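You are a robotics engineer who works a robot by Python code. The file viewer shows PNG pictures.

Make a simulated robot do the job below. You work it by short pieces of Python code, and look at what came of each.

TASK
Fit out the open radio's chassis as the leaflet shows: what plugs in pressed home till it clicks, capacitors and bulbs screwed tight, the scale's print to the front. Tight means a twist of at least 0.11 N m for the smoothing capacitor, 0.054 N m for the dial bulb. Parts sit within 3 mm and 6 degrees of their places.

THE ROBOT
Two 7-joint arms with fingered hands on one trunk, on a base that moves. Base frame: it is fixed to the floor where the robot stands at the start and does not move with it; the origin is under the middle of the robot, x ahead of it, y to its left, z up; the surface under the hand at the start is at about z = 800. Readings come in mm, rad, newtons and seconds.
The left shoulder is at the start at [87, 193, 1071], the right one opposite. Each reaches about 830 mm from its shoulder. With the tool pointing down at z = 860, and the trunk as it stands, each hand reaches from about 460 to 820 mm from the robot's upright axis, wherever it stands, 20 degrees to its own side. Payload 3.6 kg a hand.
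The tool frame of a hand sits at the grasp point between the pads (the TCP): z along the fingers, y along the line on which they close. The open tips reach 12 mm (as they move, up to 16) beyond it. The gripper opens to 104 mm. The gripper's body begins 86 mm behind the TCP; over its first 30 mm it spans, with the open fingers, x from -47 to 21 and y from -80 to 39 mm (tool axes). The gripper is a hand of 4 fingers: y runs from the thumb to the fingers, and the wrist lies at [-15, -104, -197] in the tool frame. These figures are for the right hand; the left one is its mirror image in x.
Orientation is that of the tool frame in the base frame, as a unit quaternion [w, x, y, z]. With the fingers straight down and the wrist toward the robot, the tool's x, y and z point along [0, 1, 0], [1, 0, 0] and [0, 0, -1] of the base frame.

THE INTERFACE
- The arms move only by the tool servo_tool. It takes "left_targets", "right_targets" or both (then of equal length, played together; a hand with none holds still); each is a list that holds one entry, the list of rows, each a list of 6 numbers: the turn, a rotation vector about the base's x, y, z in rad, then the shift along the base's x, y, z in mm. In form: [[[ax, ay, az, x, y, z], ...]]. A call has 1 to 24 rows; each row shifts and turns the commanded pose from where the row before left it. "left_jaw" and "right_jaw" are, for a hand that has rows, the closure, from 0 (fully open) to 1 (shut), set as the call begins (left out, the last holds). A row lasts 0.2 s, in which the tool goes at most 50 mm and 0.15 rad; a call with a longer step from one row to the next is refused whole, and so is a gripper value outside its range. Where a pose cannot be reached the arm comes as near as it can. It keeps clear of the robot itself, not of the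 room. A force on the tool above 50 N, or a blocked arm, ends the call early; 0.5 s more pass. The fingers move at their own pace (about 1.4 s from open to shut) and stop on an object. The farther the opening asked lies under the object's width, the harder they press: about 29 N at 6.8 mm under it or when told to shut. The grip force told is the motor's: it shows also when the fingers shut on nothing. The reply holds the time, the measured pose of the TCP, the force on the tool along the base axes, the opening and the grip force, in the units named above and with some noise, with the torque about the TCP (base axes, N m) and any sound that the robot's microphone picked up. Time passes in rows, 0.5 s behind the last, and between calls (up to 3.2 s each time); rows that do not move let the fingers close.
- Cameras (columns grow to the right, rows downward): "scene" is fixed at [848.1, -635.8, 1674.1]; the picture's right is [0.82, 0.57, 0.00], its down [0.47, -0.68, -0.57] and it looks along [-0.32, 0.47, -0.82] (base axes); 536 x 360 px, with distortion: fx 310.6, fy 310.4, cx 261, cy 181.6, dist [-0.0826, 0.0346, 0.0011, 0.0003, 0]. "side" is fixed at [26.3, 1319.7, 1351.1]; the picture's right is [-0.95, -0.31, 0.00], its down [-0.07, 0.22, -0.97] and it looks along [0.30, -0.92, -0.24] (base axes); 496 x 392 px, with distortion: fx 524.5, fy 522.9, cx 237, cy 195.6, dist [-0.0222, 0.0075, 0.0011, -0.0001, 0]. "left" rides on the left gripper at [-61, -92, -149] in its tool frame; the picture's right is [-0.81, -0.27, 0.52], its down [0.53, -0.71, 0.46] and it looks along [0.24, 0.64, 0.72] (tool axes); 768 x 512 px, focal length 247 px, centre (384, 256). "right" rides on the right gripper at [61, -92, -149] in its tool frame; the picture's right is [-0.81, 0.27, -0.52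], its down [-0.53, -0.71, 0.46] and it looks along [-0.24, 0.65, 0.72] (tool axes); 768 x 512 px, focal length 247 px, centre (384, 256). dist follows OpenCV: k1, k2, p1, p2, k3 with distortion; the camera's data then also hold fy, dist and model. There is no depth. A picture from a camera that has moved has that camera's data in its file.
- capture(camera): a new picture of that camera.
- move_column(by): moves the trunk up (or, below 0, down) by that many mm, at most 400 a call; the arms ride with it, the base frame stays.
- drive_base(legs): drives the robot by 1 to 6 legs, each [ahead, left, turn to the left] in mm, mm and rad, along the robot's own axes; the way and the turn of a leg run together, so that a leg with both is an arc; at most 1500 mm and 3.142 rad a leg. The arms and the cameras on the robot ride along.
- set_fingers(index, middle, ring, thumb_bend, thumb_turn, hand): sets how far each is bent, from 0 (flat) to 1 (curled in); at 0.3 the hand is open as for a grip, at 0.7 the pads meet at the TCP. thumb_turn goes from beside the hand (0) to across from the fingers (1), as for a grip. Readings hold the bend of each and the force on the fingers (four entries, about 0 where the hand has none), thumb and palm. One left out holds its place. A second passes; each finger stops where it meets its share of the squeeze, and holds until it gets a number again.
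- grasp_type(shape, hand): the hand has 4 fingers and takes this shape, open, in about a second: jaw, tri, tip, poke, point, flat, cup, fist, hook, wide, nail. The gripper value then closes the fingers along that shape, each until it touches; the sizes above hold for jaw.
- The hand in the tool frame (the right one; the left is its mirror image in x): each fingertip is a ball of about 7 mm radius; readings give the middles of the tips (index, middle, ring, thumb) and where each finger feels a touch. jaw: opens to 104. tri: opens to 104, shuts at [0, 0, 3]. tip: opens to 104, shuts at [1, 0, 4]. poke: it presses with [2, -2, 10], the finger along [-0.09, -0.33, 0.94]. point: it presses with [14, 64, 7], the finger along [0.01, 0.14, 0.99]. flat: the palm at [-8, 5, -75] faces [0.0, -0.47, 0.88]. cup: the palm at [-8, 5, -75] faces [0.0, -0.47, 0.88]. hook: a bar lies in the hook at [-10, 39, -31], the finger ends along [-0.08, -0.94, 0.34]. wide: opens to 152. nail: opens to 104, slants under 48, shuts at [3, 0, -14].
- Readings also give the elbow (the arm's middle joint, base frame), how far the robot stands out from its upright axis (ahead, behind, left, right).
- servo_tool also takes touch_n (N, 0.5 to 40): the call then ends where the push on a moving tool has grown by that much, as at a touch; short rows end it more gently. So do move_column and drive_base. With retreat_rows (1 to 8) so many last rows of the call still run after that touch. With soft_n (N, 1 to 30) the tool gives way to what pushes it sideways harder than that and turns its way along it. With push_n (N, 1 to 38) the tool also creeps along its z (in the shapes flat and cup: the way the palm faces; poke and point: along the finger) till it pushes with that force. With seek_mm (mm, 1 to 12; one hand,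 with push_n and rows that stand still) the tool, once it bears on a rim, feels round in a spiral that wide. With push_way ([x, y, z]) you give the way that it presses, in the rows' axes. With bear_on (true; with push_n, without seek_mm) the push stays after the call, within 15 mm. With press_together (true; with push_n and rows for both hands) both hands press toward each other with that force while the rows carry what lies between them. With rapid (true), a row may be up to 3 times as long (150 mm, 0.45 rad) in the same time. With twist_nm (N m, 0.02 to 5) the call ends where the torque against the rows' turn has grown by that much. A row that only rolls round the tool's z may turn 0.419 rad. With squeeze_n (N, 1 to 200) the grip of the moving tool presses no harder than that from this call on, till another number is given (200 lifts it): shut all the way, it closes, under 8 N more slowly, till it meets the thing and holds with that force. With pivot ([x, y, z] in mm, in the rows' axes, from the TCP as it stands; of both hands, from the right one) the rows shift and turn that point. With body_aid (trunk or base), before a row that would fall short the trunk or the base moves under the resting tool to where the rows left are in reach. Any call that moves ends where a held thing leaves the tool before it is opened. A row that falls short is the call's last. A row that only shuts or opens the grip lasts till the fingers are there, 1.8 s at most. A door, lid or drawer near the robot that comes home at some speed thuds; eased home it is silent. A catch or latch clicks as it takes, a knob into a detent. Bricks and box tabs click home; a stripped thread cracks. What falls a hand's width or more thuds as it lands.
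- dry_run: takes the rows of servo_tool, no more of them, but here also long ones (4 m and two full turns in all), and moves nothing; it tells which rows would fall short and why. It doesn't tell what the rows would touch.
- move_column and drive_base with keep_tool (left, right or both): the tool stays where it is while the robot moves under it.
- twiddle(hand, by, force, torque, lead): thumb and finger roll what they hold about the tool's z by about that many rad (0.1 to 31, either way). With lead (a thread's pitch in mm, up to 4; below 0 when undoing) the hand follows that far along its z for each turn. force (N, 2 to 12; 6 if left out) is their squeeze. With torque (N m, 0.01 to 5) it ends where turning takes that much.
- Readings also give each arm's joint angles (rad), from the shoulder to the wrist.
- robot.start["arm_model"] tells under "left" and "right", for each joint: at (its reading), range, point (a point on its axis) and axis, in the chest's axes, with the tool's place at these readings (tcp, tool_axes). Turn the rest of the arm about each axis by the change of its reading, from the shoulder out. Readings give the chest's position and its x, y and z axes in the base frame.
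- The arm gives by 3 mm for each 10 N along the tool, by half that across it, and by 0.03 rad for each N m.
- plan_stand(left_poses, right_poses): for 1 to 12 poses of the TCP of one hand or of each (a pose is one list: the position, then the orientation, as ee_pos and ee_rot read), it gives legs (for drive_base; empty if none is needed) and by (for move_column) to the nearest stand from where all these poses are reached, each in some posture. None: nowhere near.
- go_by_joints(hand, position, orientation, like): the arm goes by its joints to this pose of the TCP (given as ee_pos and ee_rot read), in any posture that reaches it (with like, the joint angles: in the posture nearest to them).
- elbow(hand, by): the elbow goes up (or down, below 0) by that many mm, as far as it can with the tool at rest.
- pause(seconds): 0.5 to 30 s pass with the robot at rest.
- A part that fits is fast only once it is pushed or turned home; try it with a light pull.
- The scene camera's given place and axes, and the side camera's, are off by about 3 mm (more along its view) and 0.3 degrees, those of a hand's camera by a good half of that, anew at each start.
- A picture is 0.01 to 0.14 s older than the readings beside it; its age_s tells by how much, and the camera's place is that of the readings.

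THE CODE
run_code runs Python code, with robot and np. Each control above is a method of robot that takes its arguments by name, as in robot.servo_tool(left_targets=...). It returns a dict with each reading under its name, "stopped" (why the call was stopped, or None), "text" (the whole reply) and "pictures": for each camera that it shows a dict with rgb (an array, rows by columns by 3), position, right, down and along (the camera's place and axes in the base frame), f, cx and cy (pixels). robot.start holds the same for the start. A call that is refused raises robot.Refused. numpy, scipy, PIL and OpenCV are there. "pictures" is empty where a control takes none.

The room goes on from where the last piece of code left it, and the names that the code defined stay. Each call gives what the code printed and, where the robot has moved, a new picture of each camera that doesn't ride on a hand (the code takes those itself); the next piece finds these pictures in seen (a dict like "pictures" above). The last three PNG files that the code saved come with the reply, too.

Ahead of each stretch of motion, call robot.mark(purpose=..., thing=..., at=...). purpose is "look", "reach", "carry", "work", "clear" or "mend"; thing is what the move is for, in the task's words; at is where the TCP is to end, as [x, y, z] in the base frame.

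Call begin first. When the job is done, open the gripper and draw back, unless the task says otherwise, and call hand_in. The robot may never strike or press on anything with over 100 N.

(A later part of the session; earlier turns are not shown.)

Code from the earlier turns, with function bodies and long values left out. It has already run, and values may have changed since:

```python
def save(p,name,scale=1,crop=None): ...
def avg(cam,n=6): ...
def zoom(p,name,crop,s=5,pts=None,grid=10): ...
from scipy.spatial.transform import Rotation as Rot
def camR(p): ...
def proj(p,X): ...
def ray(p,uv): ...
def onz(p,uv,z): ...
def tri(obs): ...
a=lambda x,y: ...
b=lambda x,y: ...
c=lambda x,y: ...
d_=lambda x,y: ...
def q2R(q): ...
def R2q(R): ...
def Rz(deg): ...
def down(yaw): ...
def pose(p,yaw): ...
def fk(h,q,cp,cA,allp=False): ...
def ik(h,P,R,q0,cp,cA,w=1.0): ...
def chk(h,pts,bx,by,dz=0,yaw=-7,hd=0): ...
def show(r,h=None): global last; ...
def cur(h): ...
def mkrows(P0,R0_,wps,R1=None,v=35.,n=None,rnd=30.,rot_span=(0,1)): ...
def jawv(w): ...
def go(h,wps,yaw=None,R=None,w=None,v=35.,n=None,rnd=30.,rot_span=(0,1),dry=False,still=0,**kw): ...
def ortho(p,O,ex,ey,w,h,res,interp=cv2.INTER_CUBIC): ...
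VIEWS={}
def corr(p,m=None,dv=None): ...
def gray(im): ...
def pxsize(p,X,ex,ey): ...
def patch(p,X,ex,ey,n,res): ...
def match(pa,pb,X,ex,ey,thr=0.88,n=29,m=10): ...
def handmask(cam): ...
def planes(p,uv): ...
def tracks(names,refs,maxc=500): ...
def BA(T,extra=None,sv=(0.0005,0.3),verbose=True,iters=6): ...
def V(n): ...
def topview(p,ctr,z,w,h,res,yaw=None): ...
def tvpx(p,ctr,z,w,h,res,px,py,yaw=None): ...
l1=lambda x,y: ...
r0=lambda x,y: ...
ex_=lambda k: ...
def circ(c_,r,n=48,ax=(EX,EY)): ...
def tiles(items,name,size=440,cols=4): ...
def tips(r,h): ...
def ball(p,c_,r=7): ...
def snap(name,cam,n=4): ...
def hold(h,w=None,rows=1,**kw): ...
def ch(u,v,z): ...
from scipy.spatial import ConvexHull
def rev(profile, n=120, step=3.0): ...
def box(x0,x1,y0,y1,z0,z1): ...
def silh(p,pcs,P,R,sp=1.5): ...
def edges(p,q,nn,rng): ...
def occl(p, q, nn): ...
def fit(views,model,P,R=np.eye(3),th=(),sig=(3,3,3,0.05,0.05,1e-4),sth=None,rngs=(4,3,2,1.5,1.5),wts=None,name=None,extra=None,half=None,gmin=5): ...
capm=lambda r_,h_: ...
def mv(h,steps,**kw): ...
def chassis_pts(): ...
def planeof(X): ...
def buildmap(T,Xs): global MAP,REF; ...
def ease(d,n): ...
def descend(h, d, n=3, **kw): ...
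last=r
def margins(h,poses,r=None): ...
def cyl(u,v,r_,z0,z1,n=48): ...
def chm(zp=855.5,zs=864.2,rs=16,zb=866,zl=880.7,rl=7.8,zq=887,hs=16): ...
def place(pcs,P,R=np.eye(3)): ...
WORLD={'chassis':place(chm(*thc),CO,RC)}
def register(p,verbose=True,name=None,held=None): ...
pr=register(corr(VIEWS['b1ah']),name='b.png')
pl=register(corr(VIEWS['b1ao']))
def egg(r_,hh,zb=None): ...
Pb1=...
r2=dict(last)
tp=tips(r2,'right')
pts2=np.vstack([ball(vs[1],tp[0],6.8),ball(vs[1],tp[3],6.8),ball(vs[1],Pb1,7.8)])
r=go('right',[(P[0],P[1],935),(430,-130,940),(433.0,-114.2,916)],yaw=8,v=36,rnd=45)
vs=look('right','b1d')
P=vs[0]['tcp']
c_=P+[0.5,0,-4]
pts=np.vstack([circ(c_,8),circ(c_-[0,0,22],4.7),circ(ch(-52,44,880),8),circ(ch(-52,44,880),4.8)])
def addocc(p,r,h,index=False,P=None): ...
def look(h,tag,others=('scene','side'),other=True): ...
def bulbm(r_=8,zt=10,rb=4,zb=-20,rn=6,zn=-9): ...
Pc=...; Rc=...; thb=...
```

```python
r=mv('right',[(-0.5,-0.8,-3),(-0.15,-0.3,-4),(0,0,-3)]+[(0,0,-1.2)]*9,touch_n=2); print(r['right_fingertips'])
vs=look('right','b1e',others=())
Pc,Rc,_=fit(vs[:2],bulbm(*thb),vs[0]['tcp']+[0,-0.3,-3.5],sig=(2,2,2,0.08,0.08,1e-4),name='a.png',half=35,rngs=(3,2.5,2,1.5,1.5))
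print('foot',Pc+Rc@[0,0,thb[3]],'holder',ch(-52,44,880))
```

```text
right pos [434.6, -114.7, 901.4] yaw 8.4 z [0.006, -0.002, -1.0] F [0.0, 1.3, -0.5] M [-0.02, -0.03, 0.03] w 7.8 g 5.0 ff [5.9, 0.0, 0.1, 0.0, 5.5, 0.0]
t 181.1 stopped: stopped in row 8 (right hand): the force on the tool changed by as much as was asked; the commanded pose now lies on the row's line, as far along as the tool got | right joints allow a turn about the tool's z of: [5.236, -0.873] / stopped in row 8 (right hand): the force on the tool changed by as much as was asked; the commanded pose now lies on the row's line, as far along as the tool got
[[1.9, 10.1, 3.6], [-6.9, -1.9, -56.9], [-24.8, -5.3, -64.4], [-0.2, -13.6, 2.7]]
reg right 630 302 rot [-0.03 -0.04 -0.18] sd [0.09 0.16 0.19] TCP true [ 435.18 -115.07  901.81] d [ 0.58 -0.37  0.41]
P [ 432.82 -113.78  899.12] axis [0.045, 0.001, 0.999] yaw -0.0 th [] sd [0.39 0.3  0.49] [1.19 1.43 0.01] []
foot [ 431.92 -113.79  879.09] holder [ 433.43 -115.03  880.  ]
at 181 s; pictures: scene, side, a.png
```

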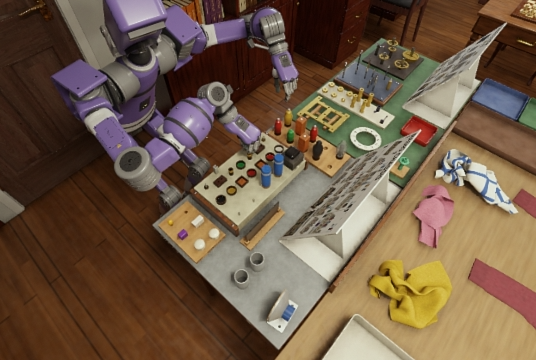

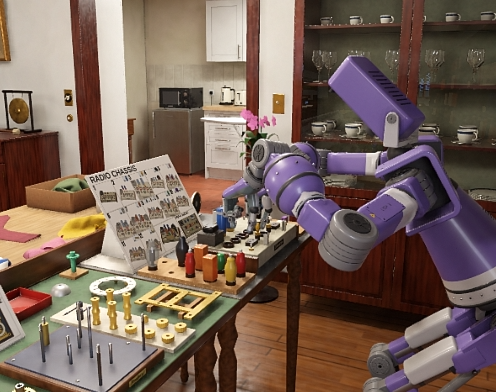

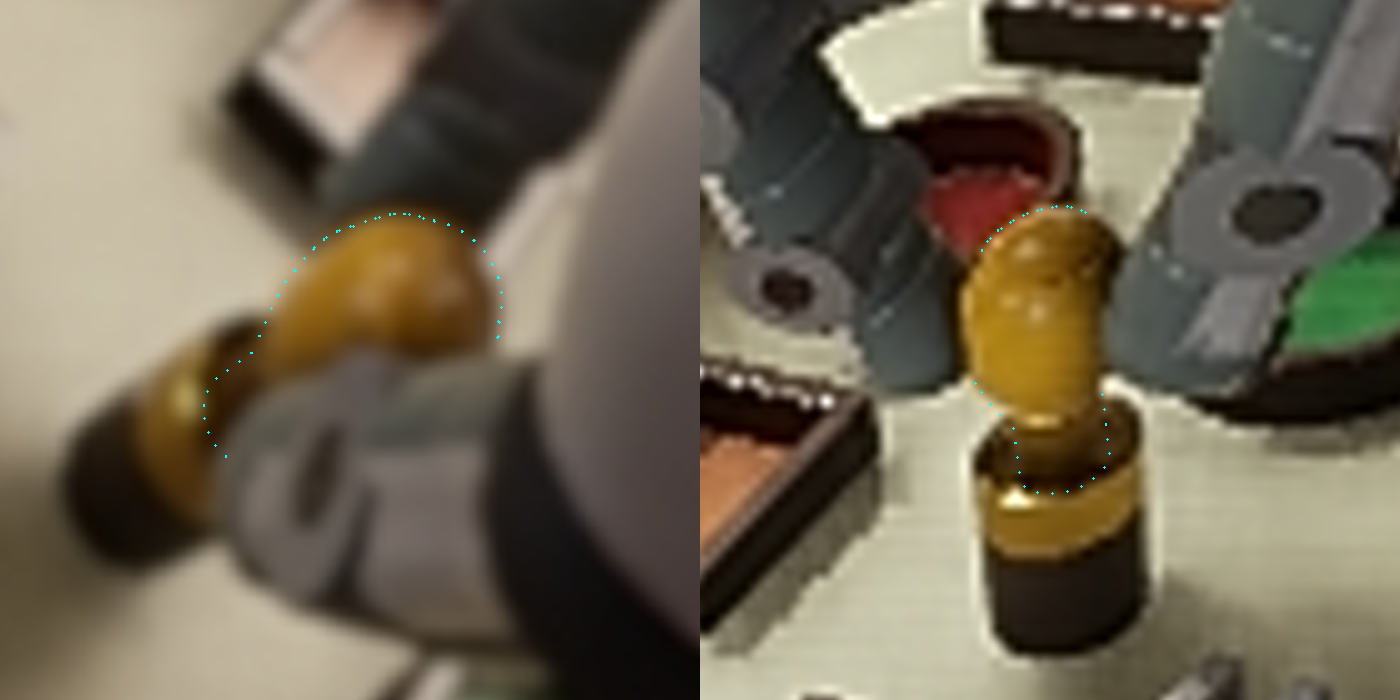

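```python
robot.mark(purpose='work',thing='dial bulb',at=[433.4,-115,896])
r=mv('right',[(-0.6,0,0),(-0.6,0,0),(0,0,0)],push_n=1.5); print(r['right_fingertips'])
r=robot.twiddle(hand='right',by=6.28,force=6,torque=0.08,lead=2); show(r,'right'); print(r['right_fingertips'])
vs=look('right','b1f',others=())
headm=lambda: bulbm(*thb)[:5]
Pc,Rc,_=fit(vs[:2],headm(),ch(-52,44,896),sig=(1,1,3,0.02,0.02,1e-4),name='a.png',half=35,rngs=(3,2.5,2,1.5,1.5))
```

```text
right pos [434.7, -115.3, 901.8] yaw 8.4 z [0.007, -0.001, -1.0] F [3.0, 2.1, 2.0] M [0.03, -0.06, 0.0] w 7.8 g 5.4 ff [7.4, 0.0, 0.1, 0.0, 4.8, 0.1]
t 182.0 stopped: None | right joints allow a turn about the tool's z of: [5.236, -0.873]
[[1.2, 10.6, 3.8], [-6.9, -1.9, -56.9], [-24.8, -5.3, -64.4], [-0.2, -13.6, 2.7]]
right pos [432.5, -115.8, 898.5] yaw 8.4 z [0.002, -0.004, -1.0] F [0.3, 0.3, 0.1] M [-0.03, -0.03, 0.0] w 13.3 g 0.0 ff [0.1, 0.0, 0.1, 0.0, 0.1, 0.0]
t 198.6 stopped: None | fingers rolled: 6.301 / strokes: 8
[[6.5, 14.7, 5.4], [-7.8, -2.8, -48.6], [-25.4, -5.9, -58.0], [-5.9, -17.2, 2.3]]
reg right 623 298 rot [ 0.02 -0.08 -0.24] sd [0.09 0.15 0.19] TCP true [ 432.07 -115.69  899.4 ] d [-0.43  0.11  0.9 ]
P [ 432.91 -113.68  896.46] axis [-0.007, 0.01, 1.0] yaw 0.0 th [] sd [0.27 0.22 0.39] [1.03 1.03 0.01] []
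at 199 s; pictures: scene, side, a.png
```

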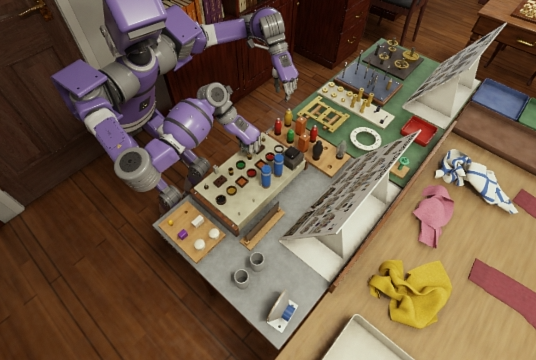

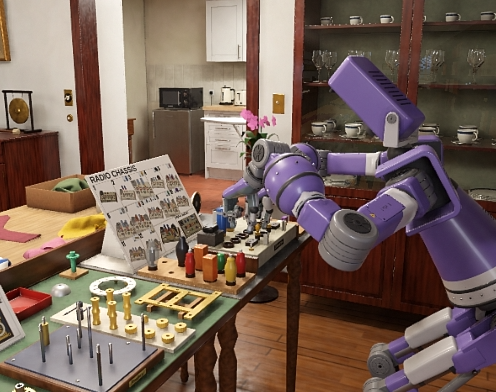

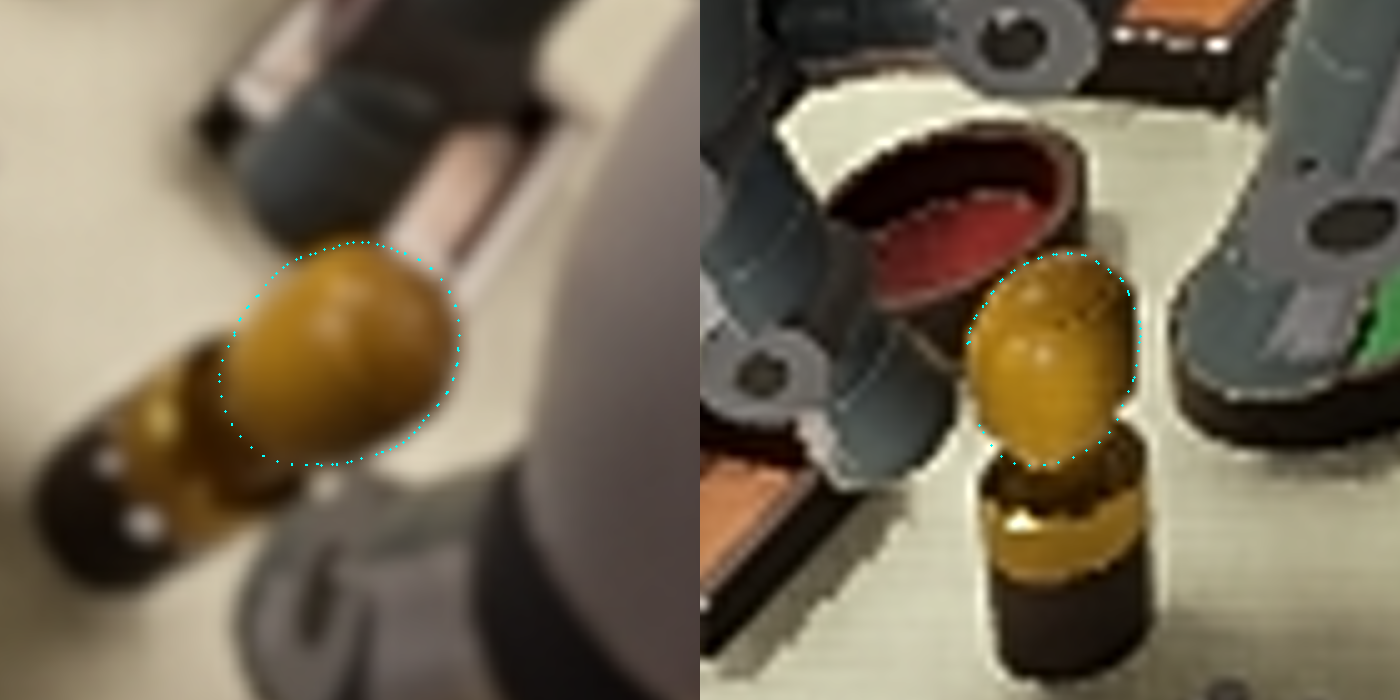

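```python
r=robot.twiddle(hand='right',by=20,force=6,torque=0.08,lead=2.5); show(r,'right'); print(r['right_fingertips'])
vs=look('right','b1g',others=())
Pc,Rc,_=fit(vs[:2],headm(),ch(-52,44,891),sig=(.2,.2,3,0.002,0.002,1e-4),name='a.png',half=35,rngs=(4,3,2.5,2,1.5,1.5))
```

```text
right pos [432.7, -115.0, 896.4] yaw 8.9 z [0.005, -0.004, -1.0] F [0.8, 0.4, 0.5] M [0.02, -0.03, 0.02] w 31.3 g 0.1 ff [0.1, 0.0, 0.1, 0.0, 0.1, 0.1]
t 227.4 stopped: the twist at the wrist rose to the torque asked for | fingers rolled: 6.318 / strokes: 8 / stopped: the twist at the wrist rose to the torque asked for
[[0.3, 23.5, 3.9], [-8.2, -4.4, -49.1], [-25.3, -7.6, -55.6], [0.1, -22.9, 3.0]]
reg right 624 295 rot [-0.04  0.02 -0.18] sd [0.09 0.15 0.19] TCP true [ 432.33 -114.7   896.41] d [-0.37  0.3   0.01]
P [ 433.48 -114.71  893.38] axis [0.0, 0.0, 1.0] yaw -0.0 th [] sd [0.15 0.14 0.26] [0.11 0.11 0.01] []
at 227 s; pictures: scene, side, a.png
```

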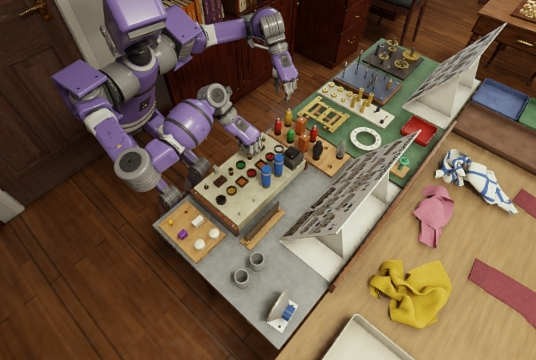

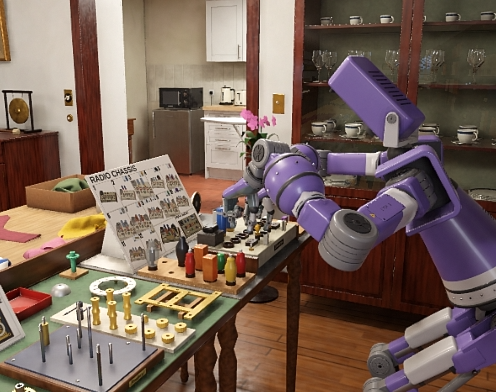

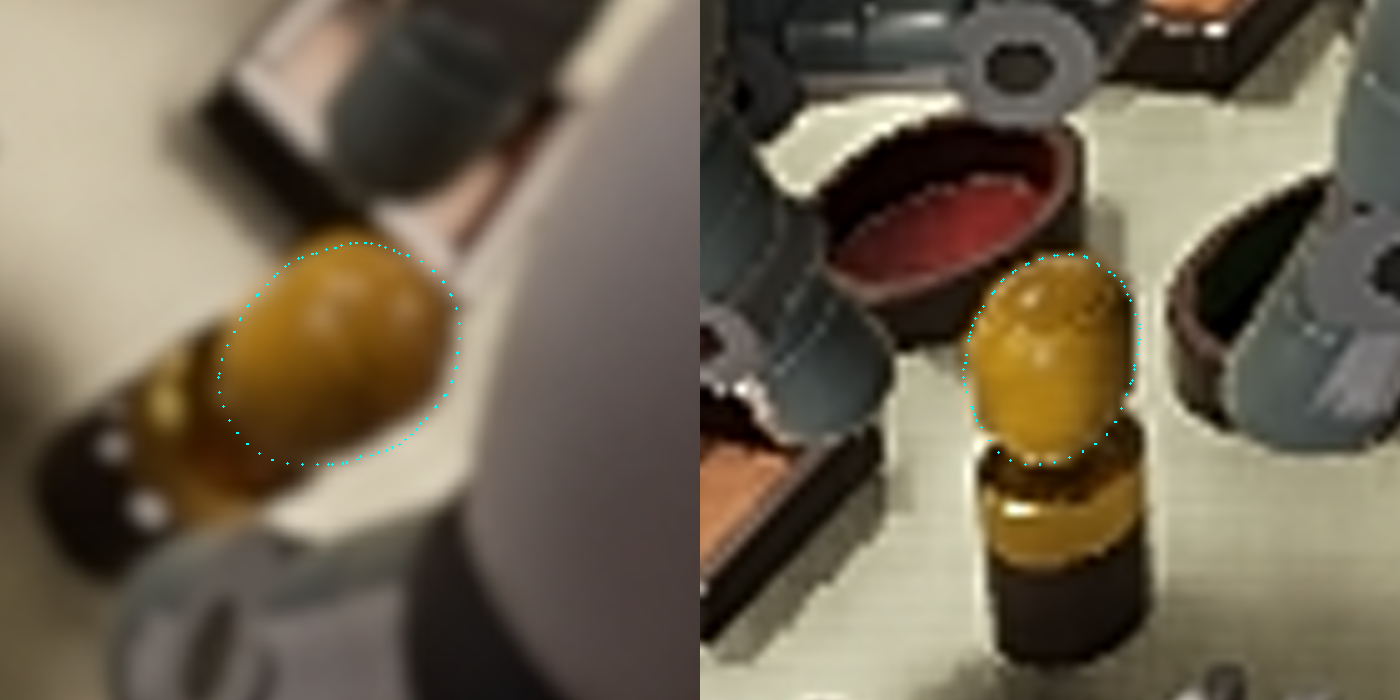

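```python
WORLD['bulb1']=place(headm(),ch(-52,44,893.3))
robot.mark(purpose='reach',thing='dial bulb',at=[369,-441,831])
P,R=cur('right')
r=go('right',[(P[0],P[1],940),(372,-425,925),(369,-441,890),(369,-441,858)],yaw=10,w=30,v=36,rnd=35); print(r['right_fingertips'])
vs=look('right','b2a',others=(),other=False)
p0=dict(pr); p0['occ']=[]
Pb2,_,_=fit([vs[0],p0],headm(),(369,-441.5,827),sig=(3,3,0.5,1e-3,1e-3,1e-4),name='a.png',half=30)
p0=addocc(dict(register(corr(VIEWS['b1bh']),False)),VIEWS['b1bh']['read'],'right')
_=fit([p0,pr,pl],headm(),Pb1,sig=(3,3,2,1e-3,1e-3,1e-4),name='b.png',half=30)
```

```text
right pos [369.4, -441.7, 857.7] yaw 10.0 z [0.001, 0.004, -1.0] F [0.7, -0.6, 0.9] M [0.0, 0.03, 0.0] w 29.7 g 0.1 ff [0.1, 0.0, 0.0, 0.0, 0.0, 0.1]
t 230.8 stopped: None | right joints allow a turn about the tool's z of: [5.76, -0.349]
[[0.2, 21.9, 4.4], [-8.2, -4.4, -49.1], [-25.3, -7.6, -55.6], [0.1, -22.9, 3.0]]
reg right 42 423 rot [ 0.03 -0.11  0.04] sd [0.16 0.39 0.37] TCP true [ 369.8  -443.69  858.6 ] d [ 0.4  -1.99  0.9 ]
P [ 368.77 -441.85  826.78] axis [-0.0, 0.0, 1.0] yaw -0.0 th [] sd [0.31 0.3  0.46] [0.06 0.06 0.01] []
P [ 375.72 -382.36  825.96] axis [0.0, -0.0, 1.0] yaw 0.0 th [] sd [0.13 0.16 0.26] [0.06 0.06 0.01] []
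at 231 s; pictures: scene, side, a.png, b.png
```

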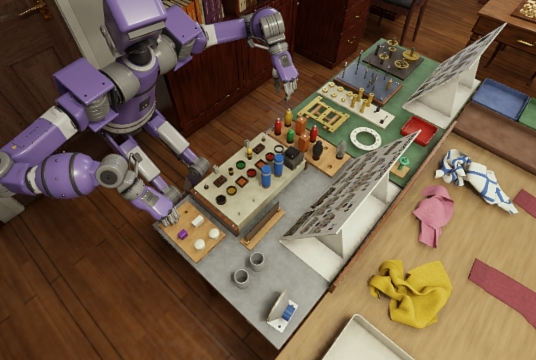

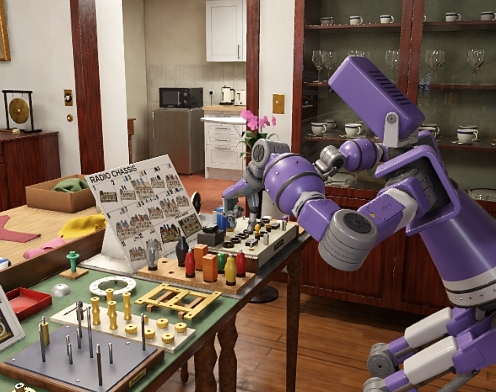

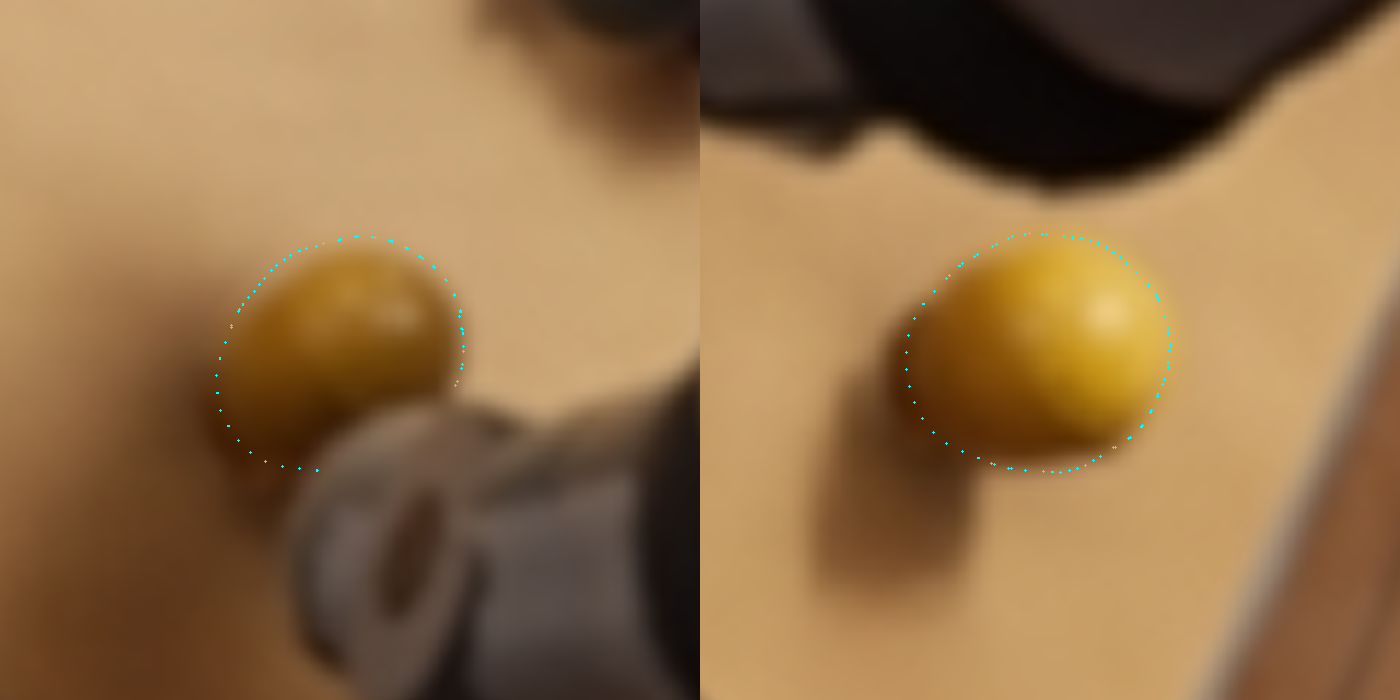

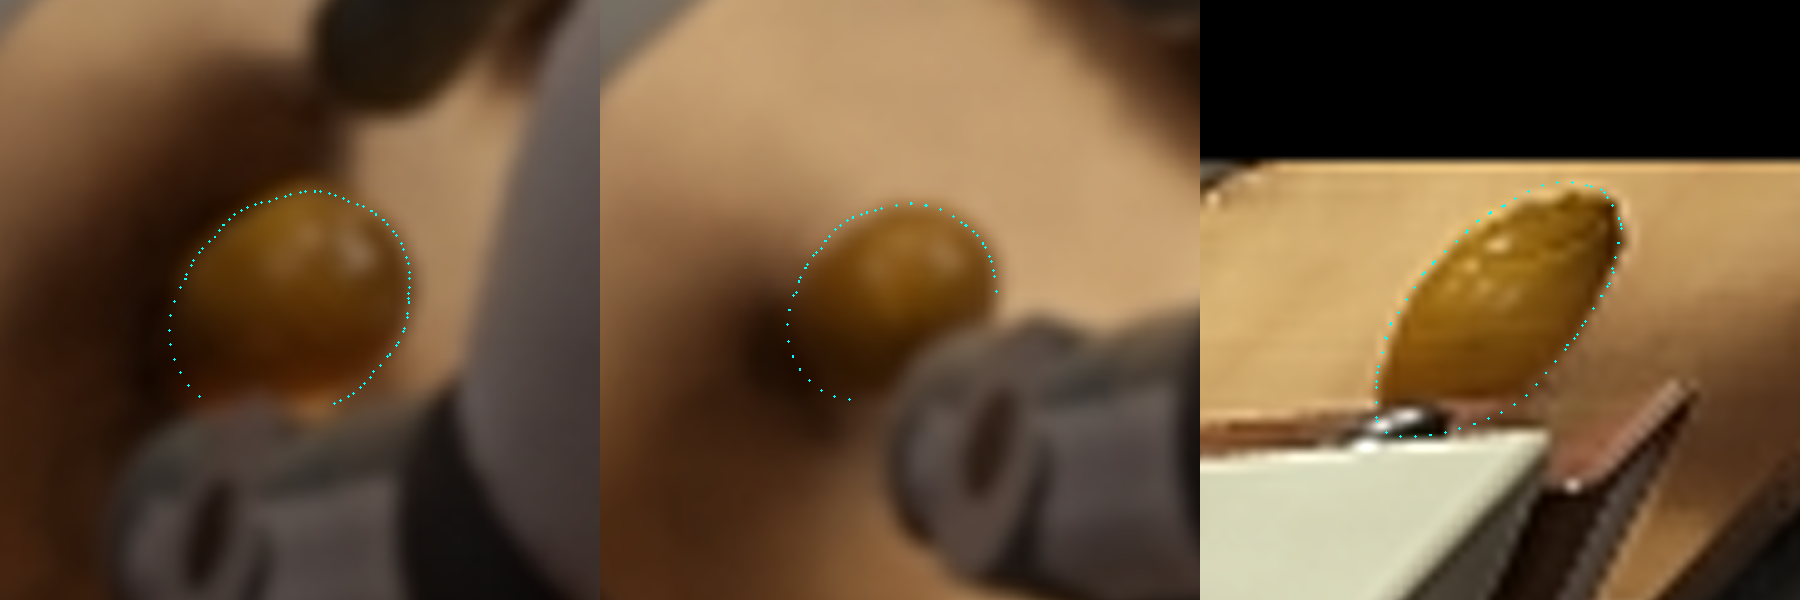

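```python
tgt=np.array([368.5,-442.0,830.6])
r=descend('right',(tgt-vs[0]['tcp'])*[0.8,0.8,1],n=4)
vs=look('right','b2b',others=(),other=False)
d=tgt-vs[0]['tcp']; print('left over',d)
first=[tuple(d*0.7)] if np.abs(d).max()>0.9 else [(0,0,0)]
r=mv('right',first+[(0,0,0)]*6,w=0,squeeze_n=5); print(r['right_fingertips'])
vs=look('right','b2c',others=(),other=False)
_=fit(vs,headm(),Pb2,sig=(3,3,0.3,1e-3,1e-3,1e-4),name='b.png',half=35)
```

```text
right pos [367.0, -439.9, 829.8] yaw 10.0 z [0.001, 0.004, -1.0] F [-0.1, 0.1, -0.6] M [-0.01, -0.05, 0.0] w 29.7 g 0.0 ff [0.0, 0.0, 0.0, 0.0, 0.0, 0.0]
t 232.0 stopped: None | right joints allow a turn about the tool's z of: [5.76, -0.349]
reg right 13 295 rot [ 0.04 -0.12  0.  ] sd [0.22 0.43 0.38] TCP true [ 366.31 -440.96  831.31] d [-0.69 -1.06  1.51]
left over [ 2.19 -1.04 -0.71]
right pos [369.9, -440.2, 828.3] yaw 10.0 z [0.001, 0.004, -1.0] F [-0.5, -0.3, 0.4] M [0.02, 0.01, 0.0] w 8.3 g 5.2 ff [5.1, 0.0, 0.0, 0.0, 5.1, 0.1]
t 233.9 stopped: None | right joints allow a turn about the tool's z of: [5.76, -0.349]
[[0.2, 12.0, 4.6], [-7.7, -3.6, -55.1], [-25.6, -7.2, -61.9], [0.3, -13.1, 3.0]]
reg right 12 285 rot [ 0.02 -0.09  0.11] sd [0.24 0.43 0.37] TCP true [ 370.22 -440.59  828.41] d [ 0.32 -0.39  0.11]
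P [ 371.09 -441.82  826.78] axis [0.0, 0.0, 1.0] yaw -0.0 th [] sd [0.32 0.18 0.3 ] [0.06 0.06 0.01] []
at 234 s; pictures: scene, side, b.png
```

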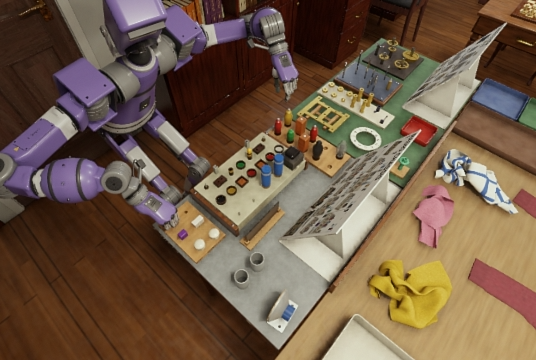

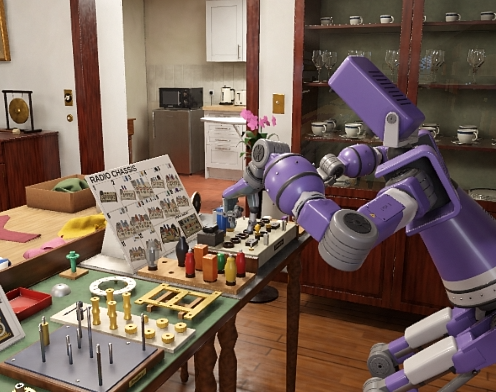

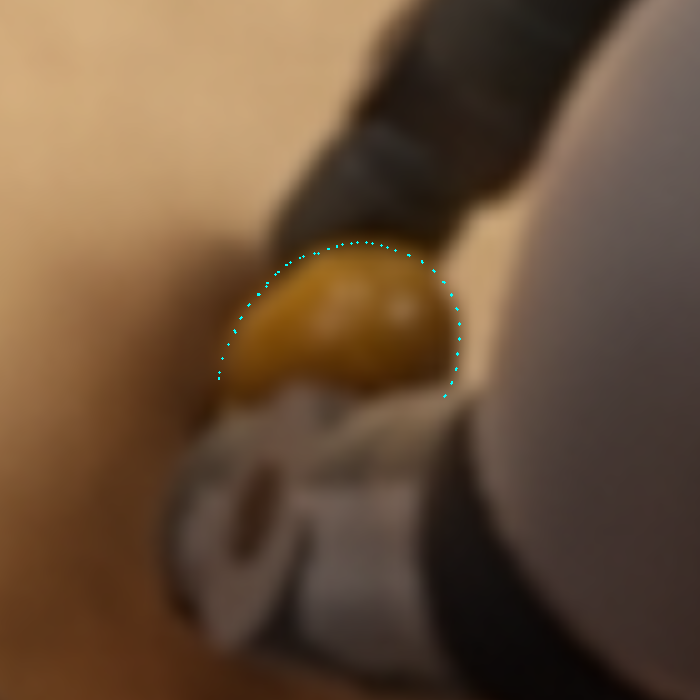

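```python
robot.mark(purpose='carry',thing='dial bulb',at=[422.8,-202.4,900])
P,R=cur('right')
r=go('right',[(P[0],P[1],935),(420,-215,938),(421.5,-203,914)],yaw=8,v=36,rnd=45); print(r['right_fingertips'])
vs=look('right','b2d',others=('side',))
Pc,Rc,_=fit(vs[:2],bulbm(*thb),vs[0]['tcp']+[0.8,-1,-1.7],sig=(2,2,0.7,0.1,0.1,1e-4),name='a.png',half=35,rngs=(3,2.5,2,1.5,1.5))
print('foot',Pc+Rc@[0,0,thb[3]],'holder',ch(-52,-44,880))
```

```text
right pos [420.7, -202.2, 916.1] yaw 7.7 z [-0.003, 0.003, -1.0] F [-0.9, 0.1, 0.0] M [0.01, 0.0, -0.02] w 8.3 g 5.2 ff [5.0, 0.0, 0.0, 0.1, 5.0, 0.0]
t 236.9 stopped: None | right joints allow a turn about the tool's z of: [5.236, -0.873]
[[0.2, 12.0, 4.6], [-8.4, -3.6, -57.0], [-24.9, -5.0, -63.8], [0.3, -13.1, 3.0]]
reg right 605 442 rot [ 0.05 -0.09 -0.04] sd [0.1  0.15 0.29] TCP true [ 420.77 -202.04  916.35] d [0.07 0.16 0.25]
P [ 421.08 -201.78  914.47] axis [0.085, 0.058, 0.995] yaw -0.1 th [] sd [0.19 0.17 0.23] [0.98 0.96 0.01] []
foot [ 419.37 -202.94  894.53] holder [ 422.76 -202.38  880.  ]
at 237 s; pictures: scene, side, a.png
```

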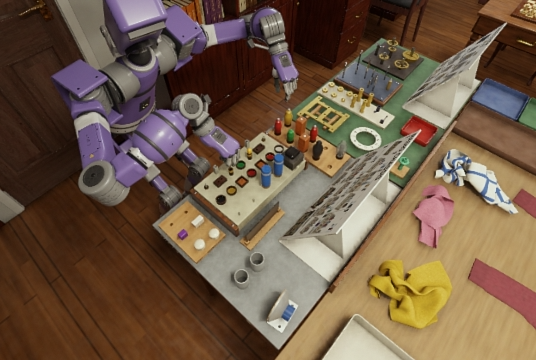

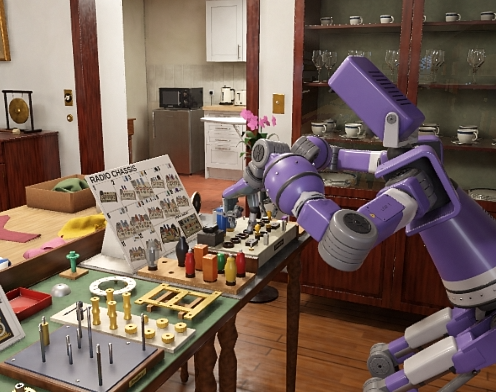

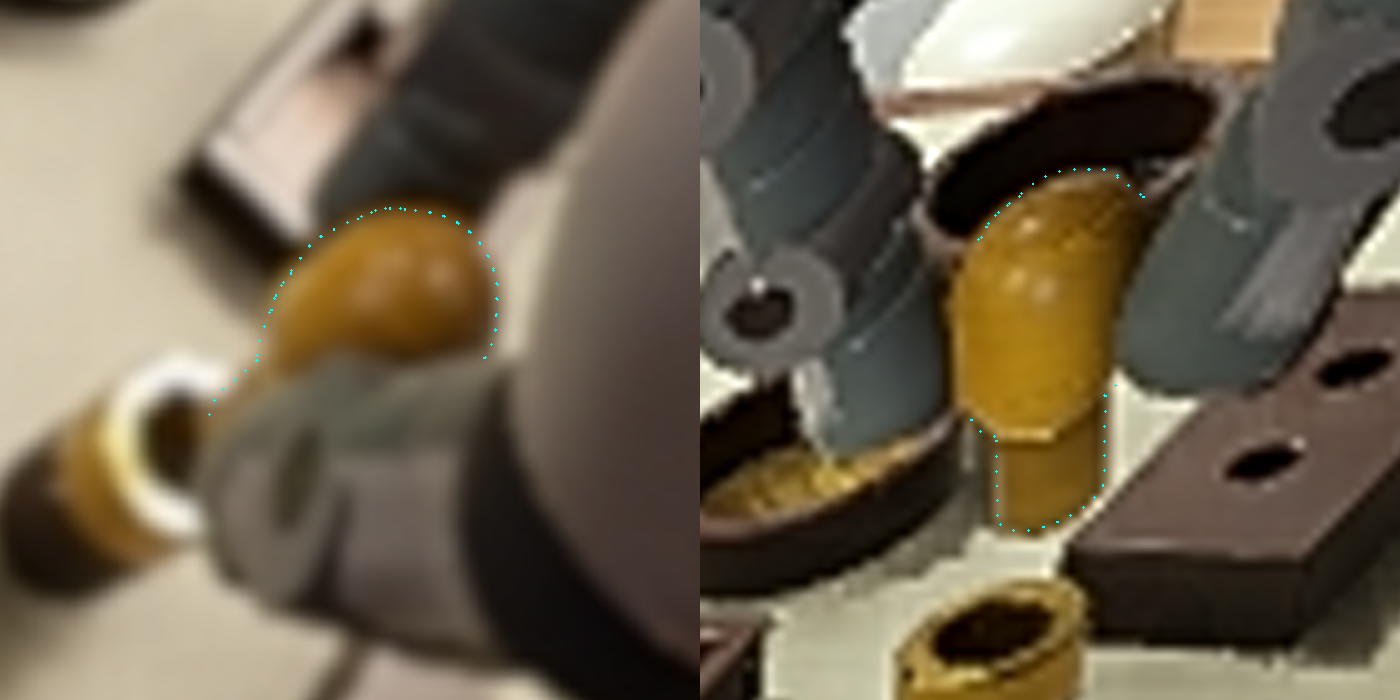

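```python
rv=np.array([0.038,-0.055,0])
r=mv('right',[np.r_[rv*0.5,0.9,-0.2,-2],np.r_[rv*0.5,0.8,-0.1,-3],(0,0,-3),(0,0,-2)])
R0_=Rc
vs=look('right','b2e',others=())
Pc,Rc,_=fit(vs[:2],bulbm(*thb),vs[0]['tcp']+[0.3,0.2,-1.9],Rot.from_rotvec(rv).as_matrix()@R0_,sig=(2,2,0.5,0.02,0.02,1e-4),name='a.png',half=35,rngs=(3,2.5,2,1.5,1.5))
print('foot',Pc+Rc@[0,0,thb[3]],'holder',ch(-52,-44,880))
```

```text
right pos [422.0, -203.2, 904.9] yaw 7.7 z [0.053, 0.036, -0.998] F [-0.4, -0.1, -0.2] M [0.02, -0.03, 0.03] w 8.3 g 5.6 ff [4.9, 0.1, 0.0, 0.1, 5.0, 0.0]
t 238.0 stopped: None | right joints allow a turn about the tool's z of: [5.236, -0.873]
reg right 607 475 rot [ 0.06  0.02 -0.04] sd [0.09 0.13 0.23] TCP true [ 420.81 -203.41  904.89] d [-1.19 -0.21 -0.01]
P [ 423.8  -203.48  903.47] axis [0.038, 0.011, 0.999] yaw 0.0 th [] sd [0.21 0.17 0.25] [0.88 0.82 0.01] []
foot [ 423.03 -203.7   883.44] holder [ 422.76 -202.38  880.  ]
at 238 s; pictures: scene, side, a.png
```

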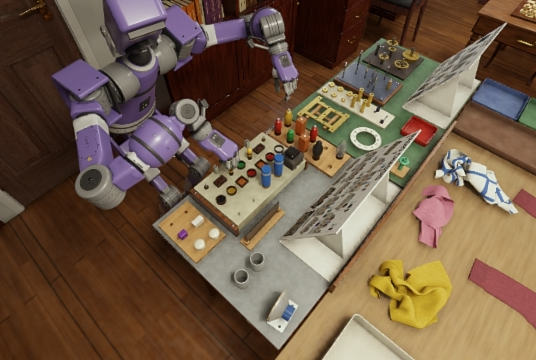

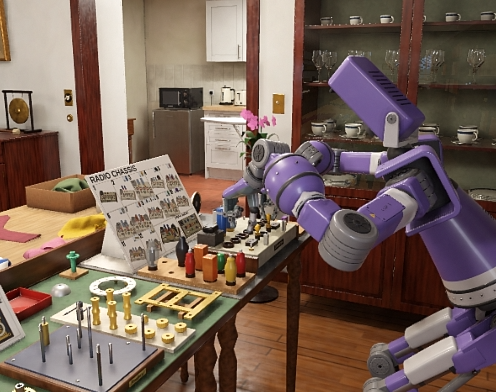

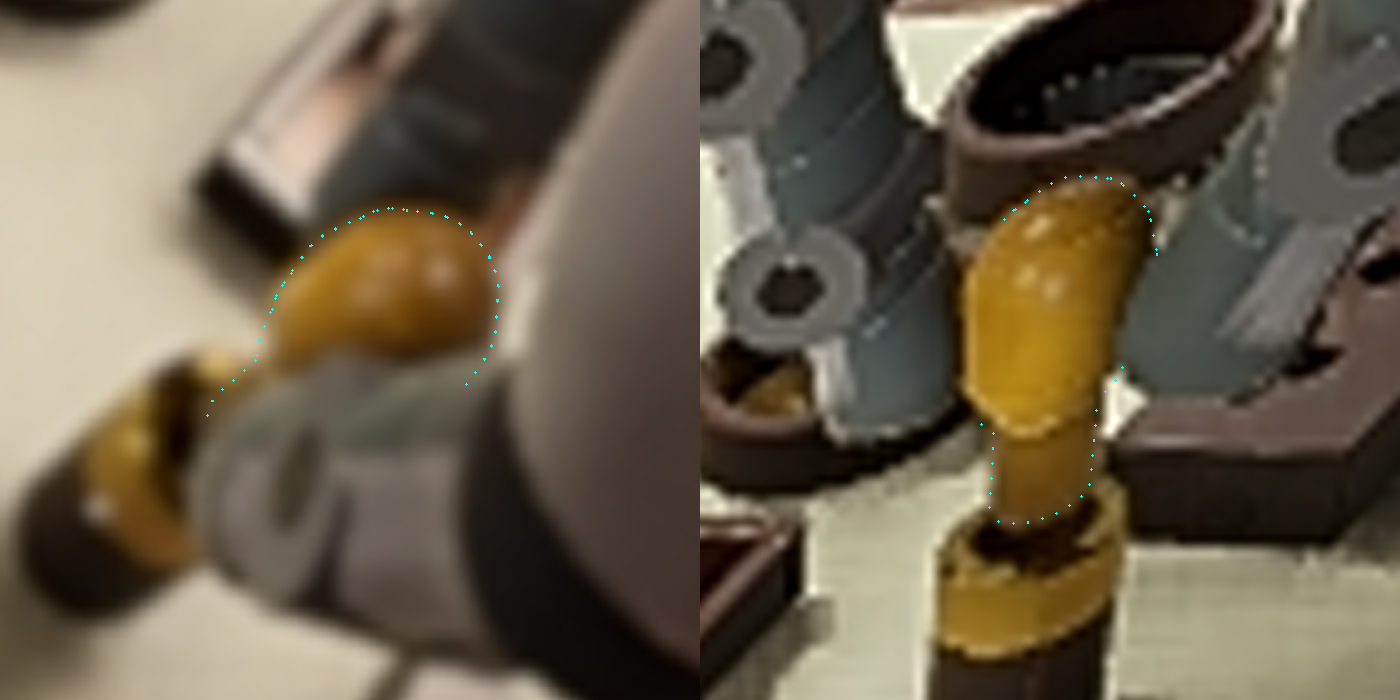

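```python
for n,p in VIEWS.items():
    if 'read' in p and p['cam'] in('left','right') and n[-1]=='h':
        h=p['cam']; P=np.array(p['read'][h+'_ee_pos']);R=q2R(p['read'][h+'_ee_rot'])
        print(n,h,R.T@(p['position']-P),np.degrees(Rot.from_matrix(camR(p)@R).as_rotvec()))
print(vs[0]['position'],vs[0]['tcp'],VIEWS['b2eh']['position'])
```

```text
c1ah left [ -60.35  -91.08 -149.7 ] [ 33.64  48.04 142.49]
c1bh left [ -60.28  -91.59 -150.54] [ 33.55  48.18 142.57]
c1ch left [ -61.3   -91.49 -149.79] [ 33.45  48.15 142.51]
c2ah left [ -60.46  -92.58 -150.84] [ 33.18  48.19 142.5 ]
c2bh left [ -59.57  -90.04 -150.24] [ 33.16  48.21 142.49]
c2ch left [ -60.78  -91.3  -149.08] [ 33.3   48.2  142.67]
c2dh left [ -59.94  -91.03 -148.67] [ 33.28  48.28 142.52]
b1ah right [  60.61  -88.6  -148.68] [  33.36  -48.16 -142.35]
b1bh right [  60.3   -90.5  -149.48] [  33.45  -48.32 -142.37]
b1ch right [  60.34  -89.68 -150.18] [  33.42  -48.27 -142.44]
b1dh right [  59.93  -91.11 -150.63] [  33.33  -48.2  -142.57]
b1eh right [  61.74  -92.26 -151.  ] [  33.28  -48.15 -142.57]
b1fh right [  61.49  -91.61 -149.97] [  33.32  -48.38 -142.47]
b1gh right [  61.1   -91.85 -150.34] [  33.35  -48.32 -142.64]
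b2ah right [  62.09  -91.17 -149.81] [  33.34  -48.18 -142.56]
b2bh right [  61.12  -89.71 -148.71] [  33.37  -48.2  -142.48]
b2ch right [  60.24  -92.2  -150.82] [  33.53  -48.22 -142.58]
b2dh right [  61.79  -92.   -150.17] [  33.57  -48.09 -142.48]
b2eh right [  60.53  -90.22 -151.03] [  33.29  -48.37 -142.51]
[ 313.95 -161.24 1051.36] [ 420.81 -203.41  904.89] [ 316.6 -160.7 1052.2]
at 238 s; pictures: none, as the robot has not moved
```

```python
CT={}
for h in ('left','right'):
    cs=[];Rs=[]
    for n,p in VIEWS.items():
        if 'read' in p and p['cam']==h:
            pc=corr(p); P=np.array(p['read'][h+'_ee_pos']);R=q2R(p['read'][h+'_ee_rot'])
            cs.append(camR(pc)@(P-pc['position'])); Rs.append(camR(pc)@R)
    CT[h]=(np.mean(cs,0),Rot.from_matrix(np.array(Rs)).mean().as_matrix()); print(h,CT[h][0],np.std(cs,0))
CT['right']=(CT['right'][0]+[0,-0.7,0],CT['right'][1])
_reg=register
def register(p,verbose=True,name=None):
    z=_reg(p,False,name); h=p['cam']; C=camR(z)
    z['tcp']=z['position']+C.T@CT[h][0]; z['Rt']=C.T@CT[h][1]
    if verbose: print('reg',h,'TCP true',z['tcp'],'d',z['tcp']-p['read'][h+'_ee_pos'],'toolz',z['Rt'][:,2].round(3).tolist(),'yaw %.1f'%np.degrees(np.arctan2(z['Rt'][1,1],z['Rt'][0,1])))
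    return z
r=mv('right',[(-0.1,0.8,-1)]+[(0,0,-1.1)]*7,touch_n=2); print(r['right_fingertips'])
vs=look('right','b2f',others=())
Pc,Rc,_=fit(vs[:2],headm(),ch(-52,-44,898.5),sig=(1,1,2,0.02,0.02,1e-4),name='a.png',half=35,rngs=(3,2.5,2,1.5,1.5))
```

```text
left [  2.07  34.63 181.89] [0.67 0.37 0.84]
right [ -2.18  34.26 182.43] [0.63 0.53 1.03]
right pos [421.7, -201.0, 900.2] yaw 7.7 z [0.053, 0.036, -0.998] F [0.4, 0.1, -1.5] M [0.03, 0.0, -0.01] w 8.1 g 4.6 ff [4.9, 0.0, 0.0, 0.1, 4.9, 0.0]
t 239.7 stopped: stopped in row 6 (right hand): the force on the tool changed by as much as was asked; the commanded pose now lies on the row's line, as far along as the tool got | right joints allow a turn about the tool's z of: [5.236, -0.873] / stopped in row 6 (right hand): the force on the tool changed by as much as was asked; the commanded pose now lies on the row's line, as far along as the tool got
[[0.2, 12.0, 4.6], [-8.4, -3.6, -57.0], [-24.9, -5.0, -63.8], [0.9, -13.4, 3.1]]
reg right TCP true [ 421.56 -201.92  900.93] d [-0.14 -0.92  0.73] toolz [0.053, 0.037, -0.998] yaw 7.7
P [ 422.88 -202.06  897.73] axis [0.001, 0.007, 1.0] yaw -0.0 th [] sd [0.27 0.19 0.27] [1.05 1.1  0.01] []
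at 240 s; pictures: scene, side, a.png
```

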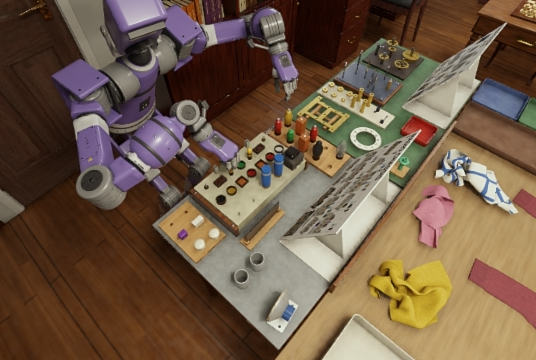

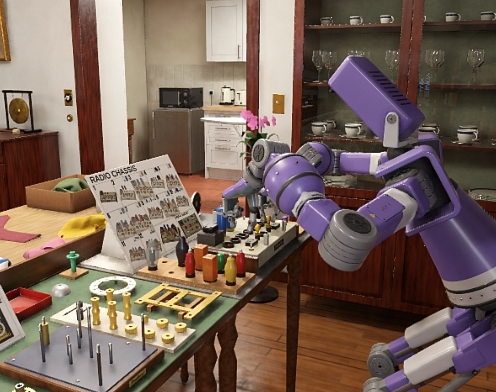

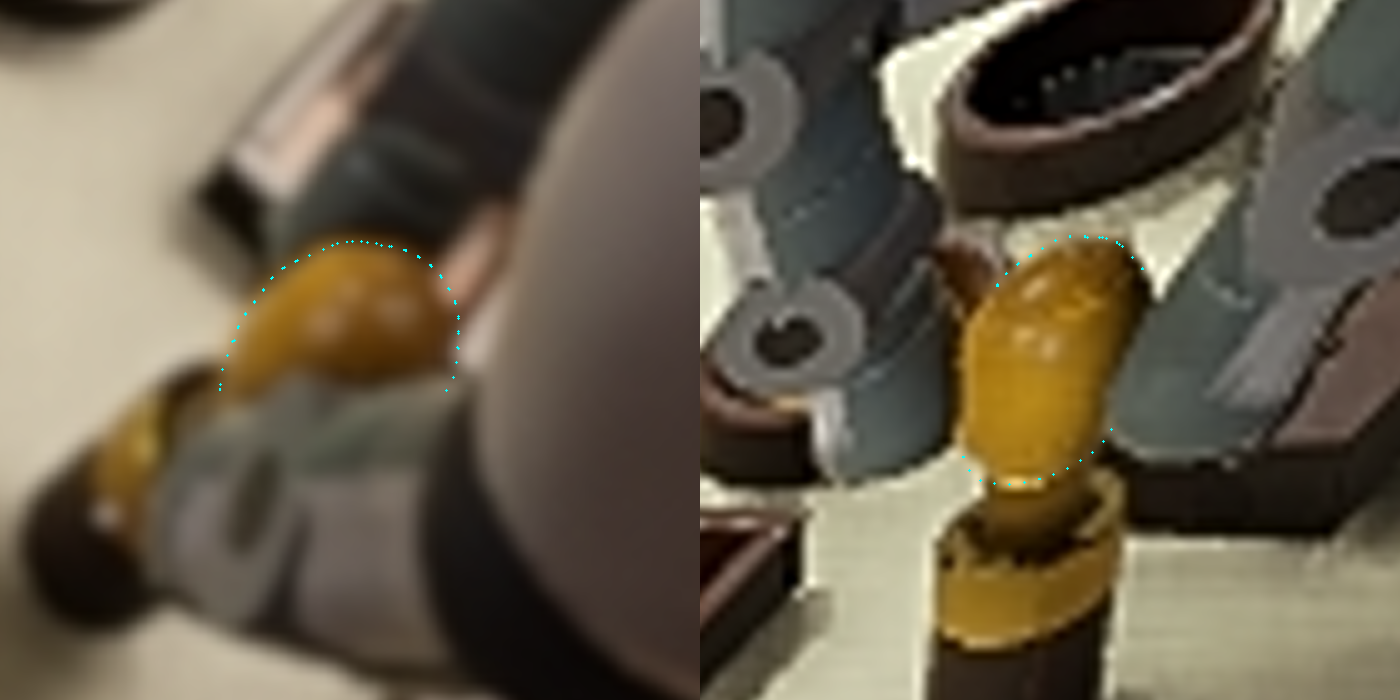

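```python
robot.mark(purpose='work',thing='dial bulb',at=[422.8,-202.4,896])
r=mv('right',[(0,0,0)]*2,push_n=1.5)
r=robot.twiddle(hand='right',by=20,force=6,torque=0.08,lead=2.3); show(r,'right'); print(r['right_fingertips'])
vs=look('right','b2g',others=())
Pc,Rc,_=fit(vs[:2],headm(),ch(-52,-44,893),sig=(.2,.2,3,0.002,0.002,1e-4),name='a.png',half=35,rngs=(4,3,2.5,2,1.5,1.5))
```

```text
right pos [422.3, -203.2, 899.0] yaw 7.8 z [0.057, 0.041, -0.998] F [0.4, -0.7, 2.5] M [-0.02, -0.03, 0.04] w 8.1 g 5.3 ff [5.0, 0.0, 0.1, 0.1, 5.6, 0.0]
t 240.5 stopped: None | right joints allow a turn about the tool's z of: [5.236, -0.873]
right pos [422.0, -202.9, 894.2] yaw 7.7 z [0.054, 0.038, -0.998] F [0.3, -0.2, -0.1] M [-0.02, 0.0, -0.03] w 33.2 g 0.1 ff [0.1, 0.1, 0.0, 0.0, 0.1, 0.1]
t 286.8 stopped: the twist at the wrist rose to the torque asked for | fingers rolled: 13.125 / strokes: 17 / stopped: the twist at the wrist rose to the torque asked for
[[-0.2, 22.4, 4.0], [-8.0, -3.6, -47.7], [-25.4, -7.4, -55.6], [0.2, -24.0, 3.4]]
reg right TCP true [ 421.4  -201.42  894.16] d [-0.6   1.48 -0.04] toolz [0.054, 0.037, -0.998] yaw 7.6
P [ 422.8  -202.28  892.84] axis [-0.0, 0.0, 1.0] yaw 0.0 th [] sd [0.12 0.13 0.22] [0.11 0.11 0.01] []
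at 287 s; pictures: scene, side, a.png
```

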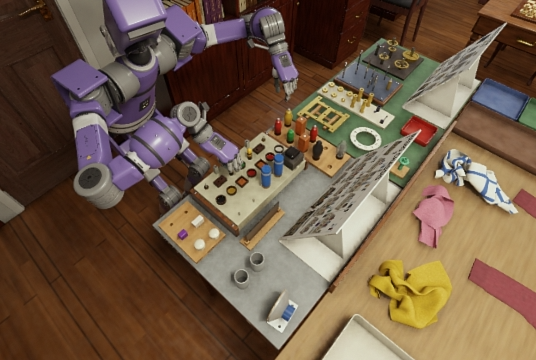

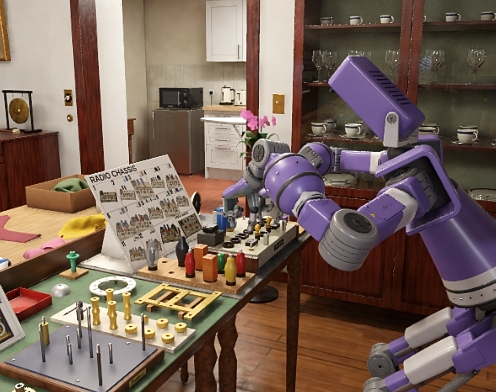

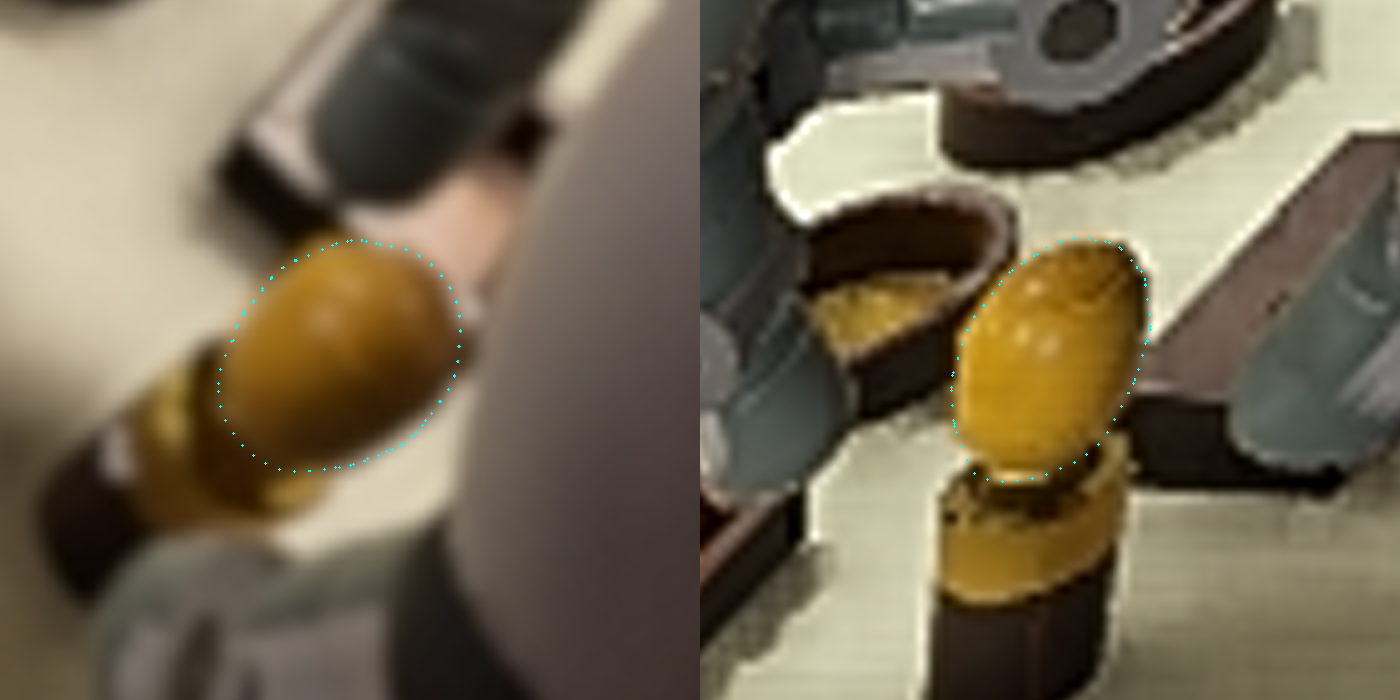

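```python
WORLD['bulb2']=place(headm(),ch(-52,-44,893.1))
REG={}
def G(n):
    if n not in REG:
        p=VIEWS[n]
        if p['cam'] in('left','right') and 'read' in p:
            W0=dict(WORLD)
            REG[n]=register(corr(p),False)
        else: REG[n]=V(n)
    return REG[n]
c_=np.array([797,-460,840.])
tiles([(G('L0'),c_,75,None),(G('L1'),c_,55,None),(G('c2bh'),c_,75,None),(G('c2dh'),c_,55,None),(G('b1ao'),c_,45,None),(G('b1ah'),c_,45,None),(G('S0'),c_,35,None),(G('D2'),c_,25,None)],'a.png',470,4)
```

```text
at 287 s; pictures: a.png
```

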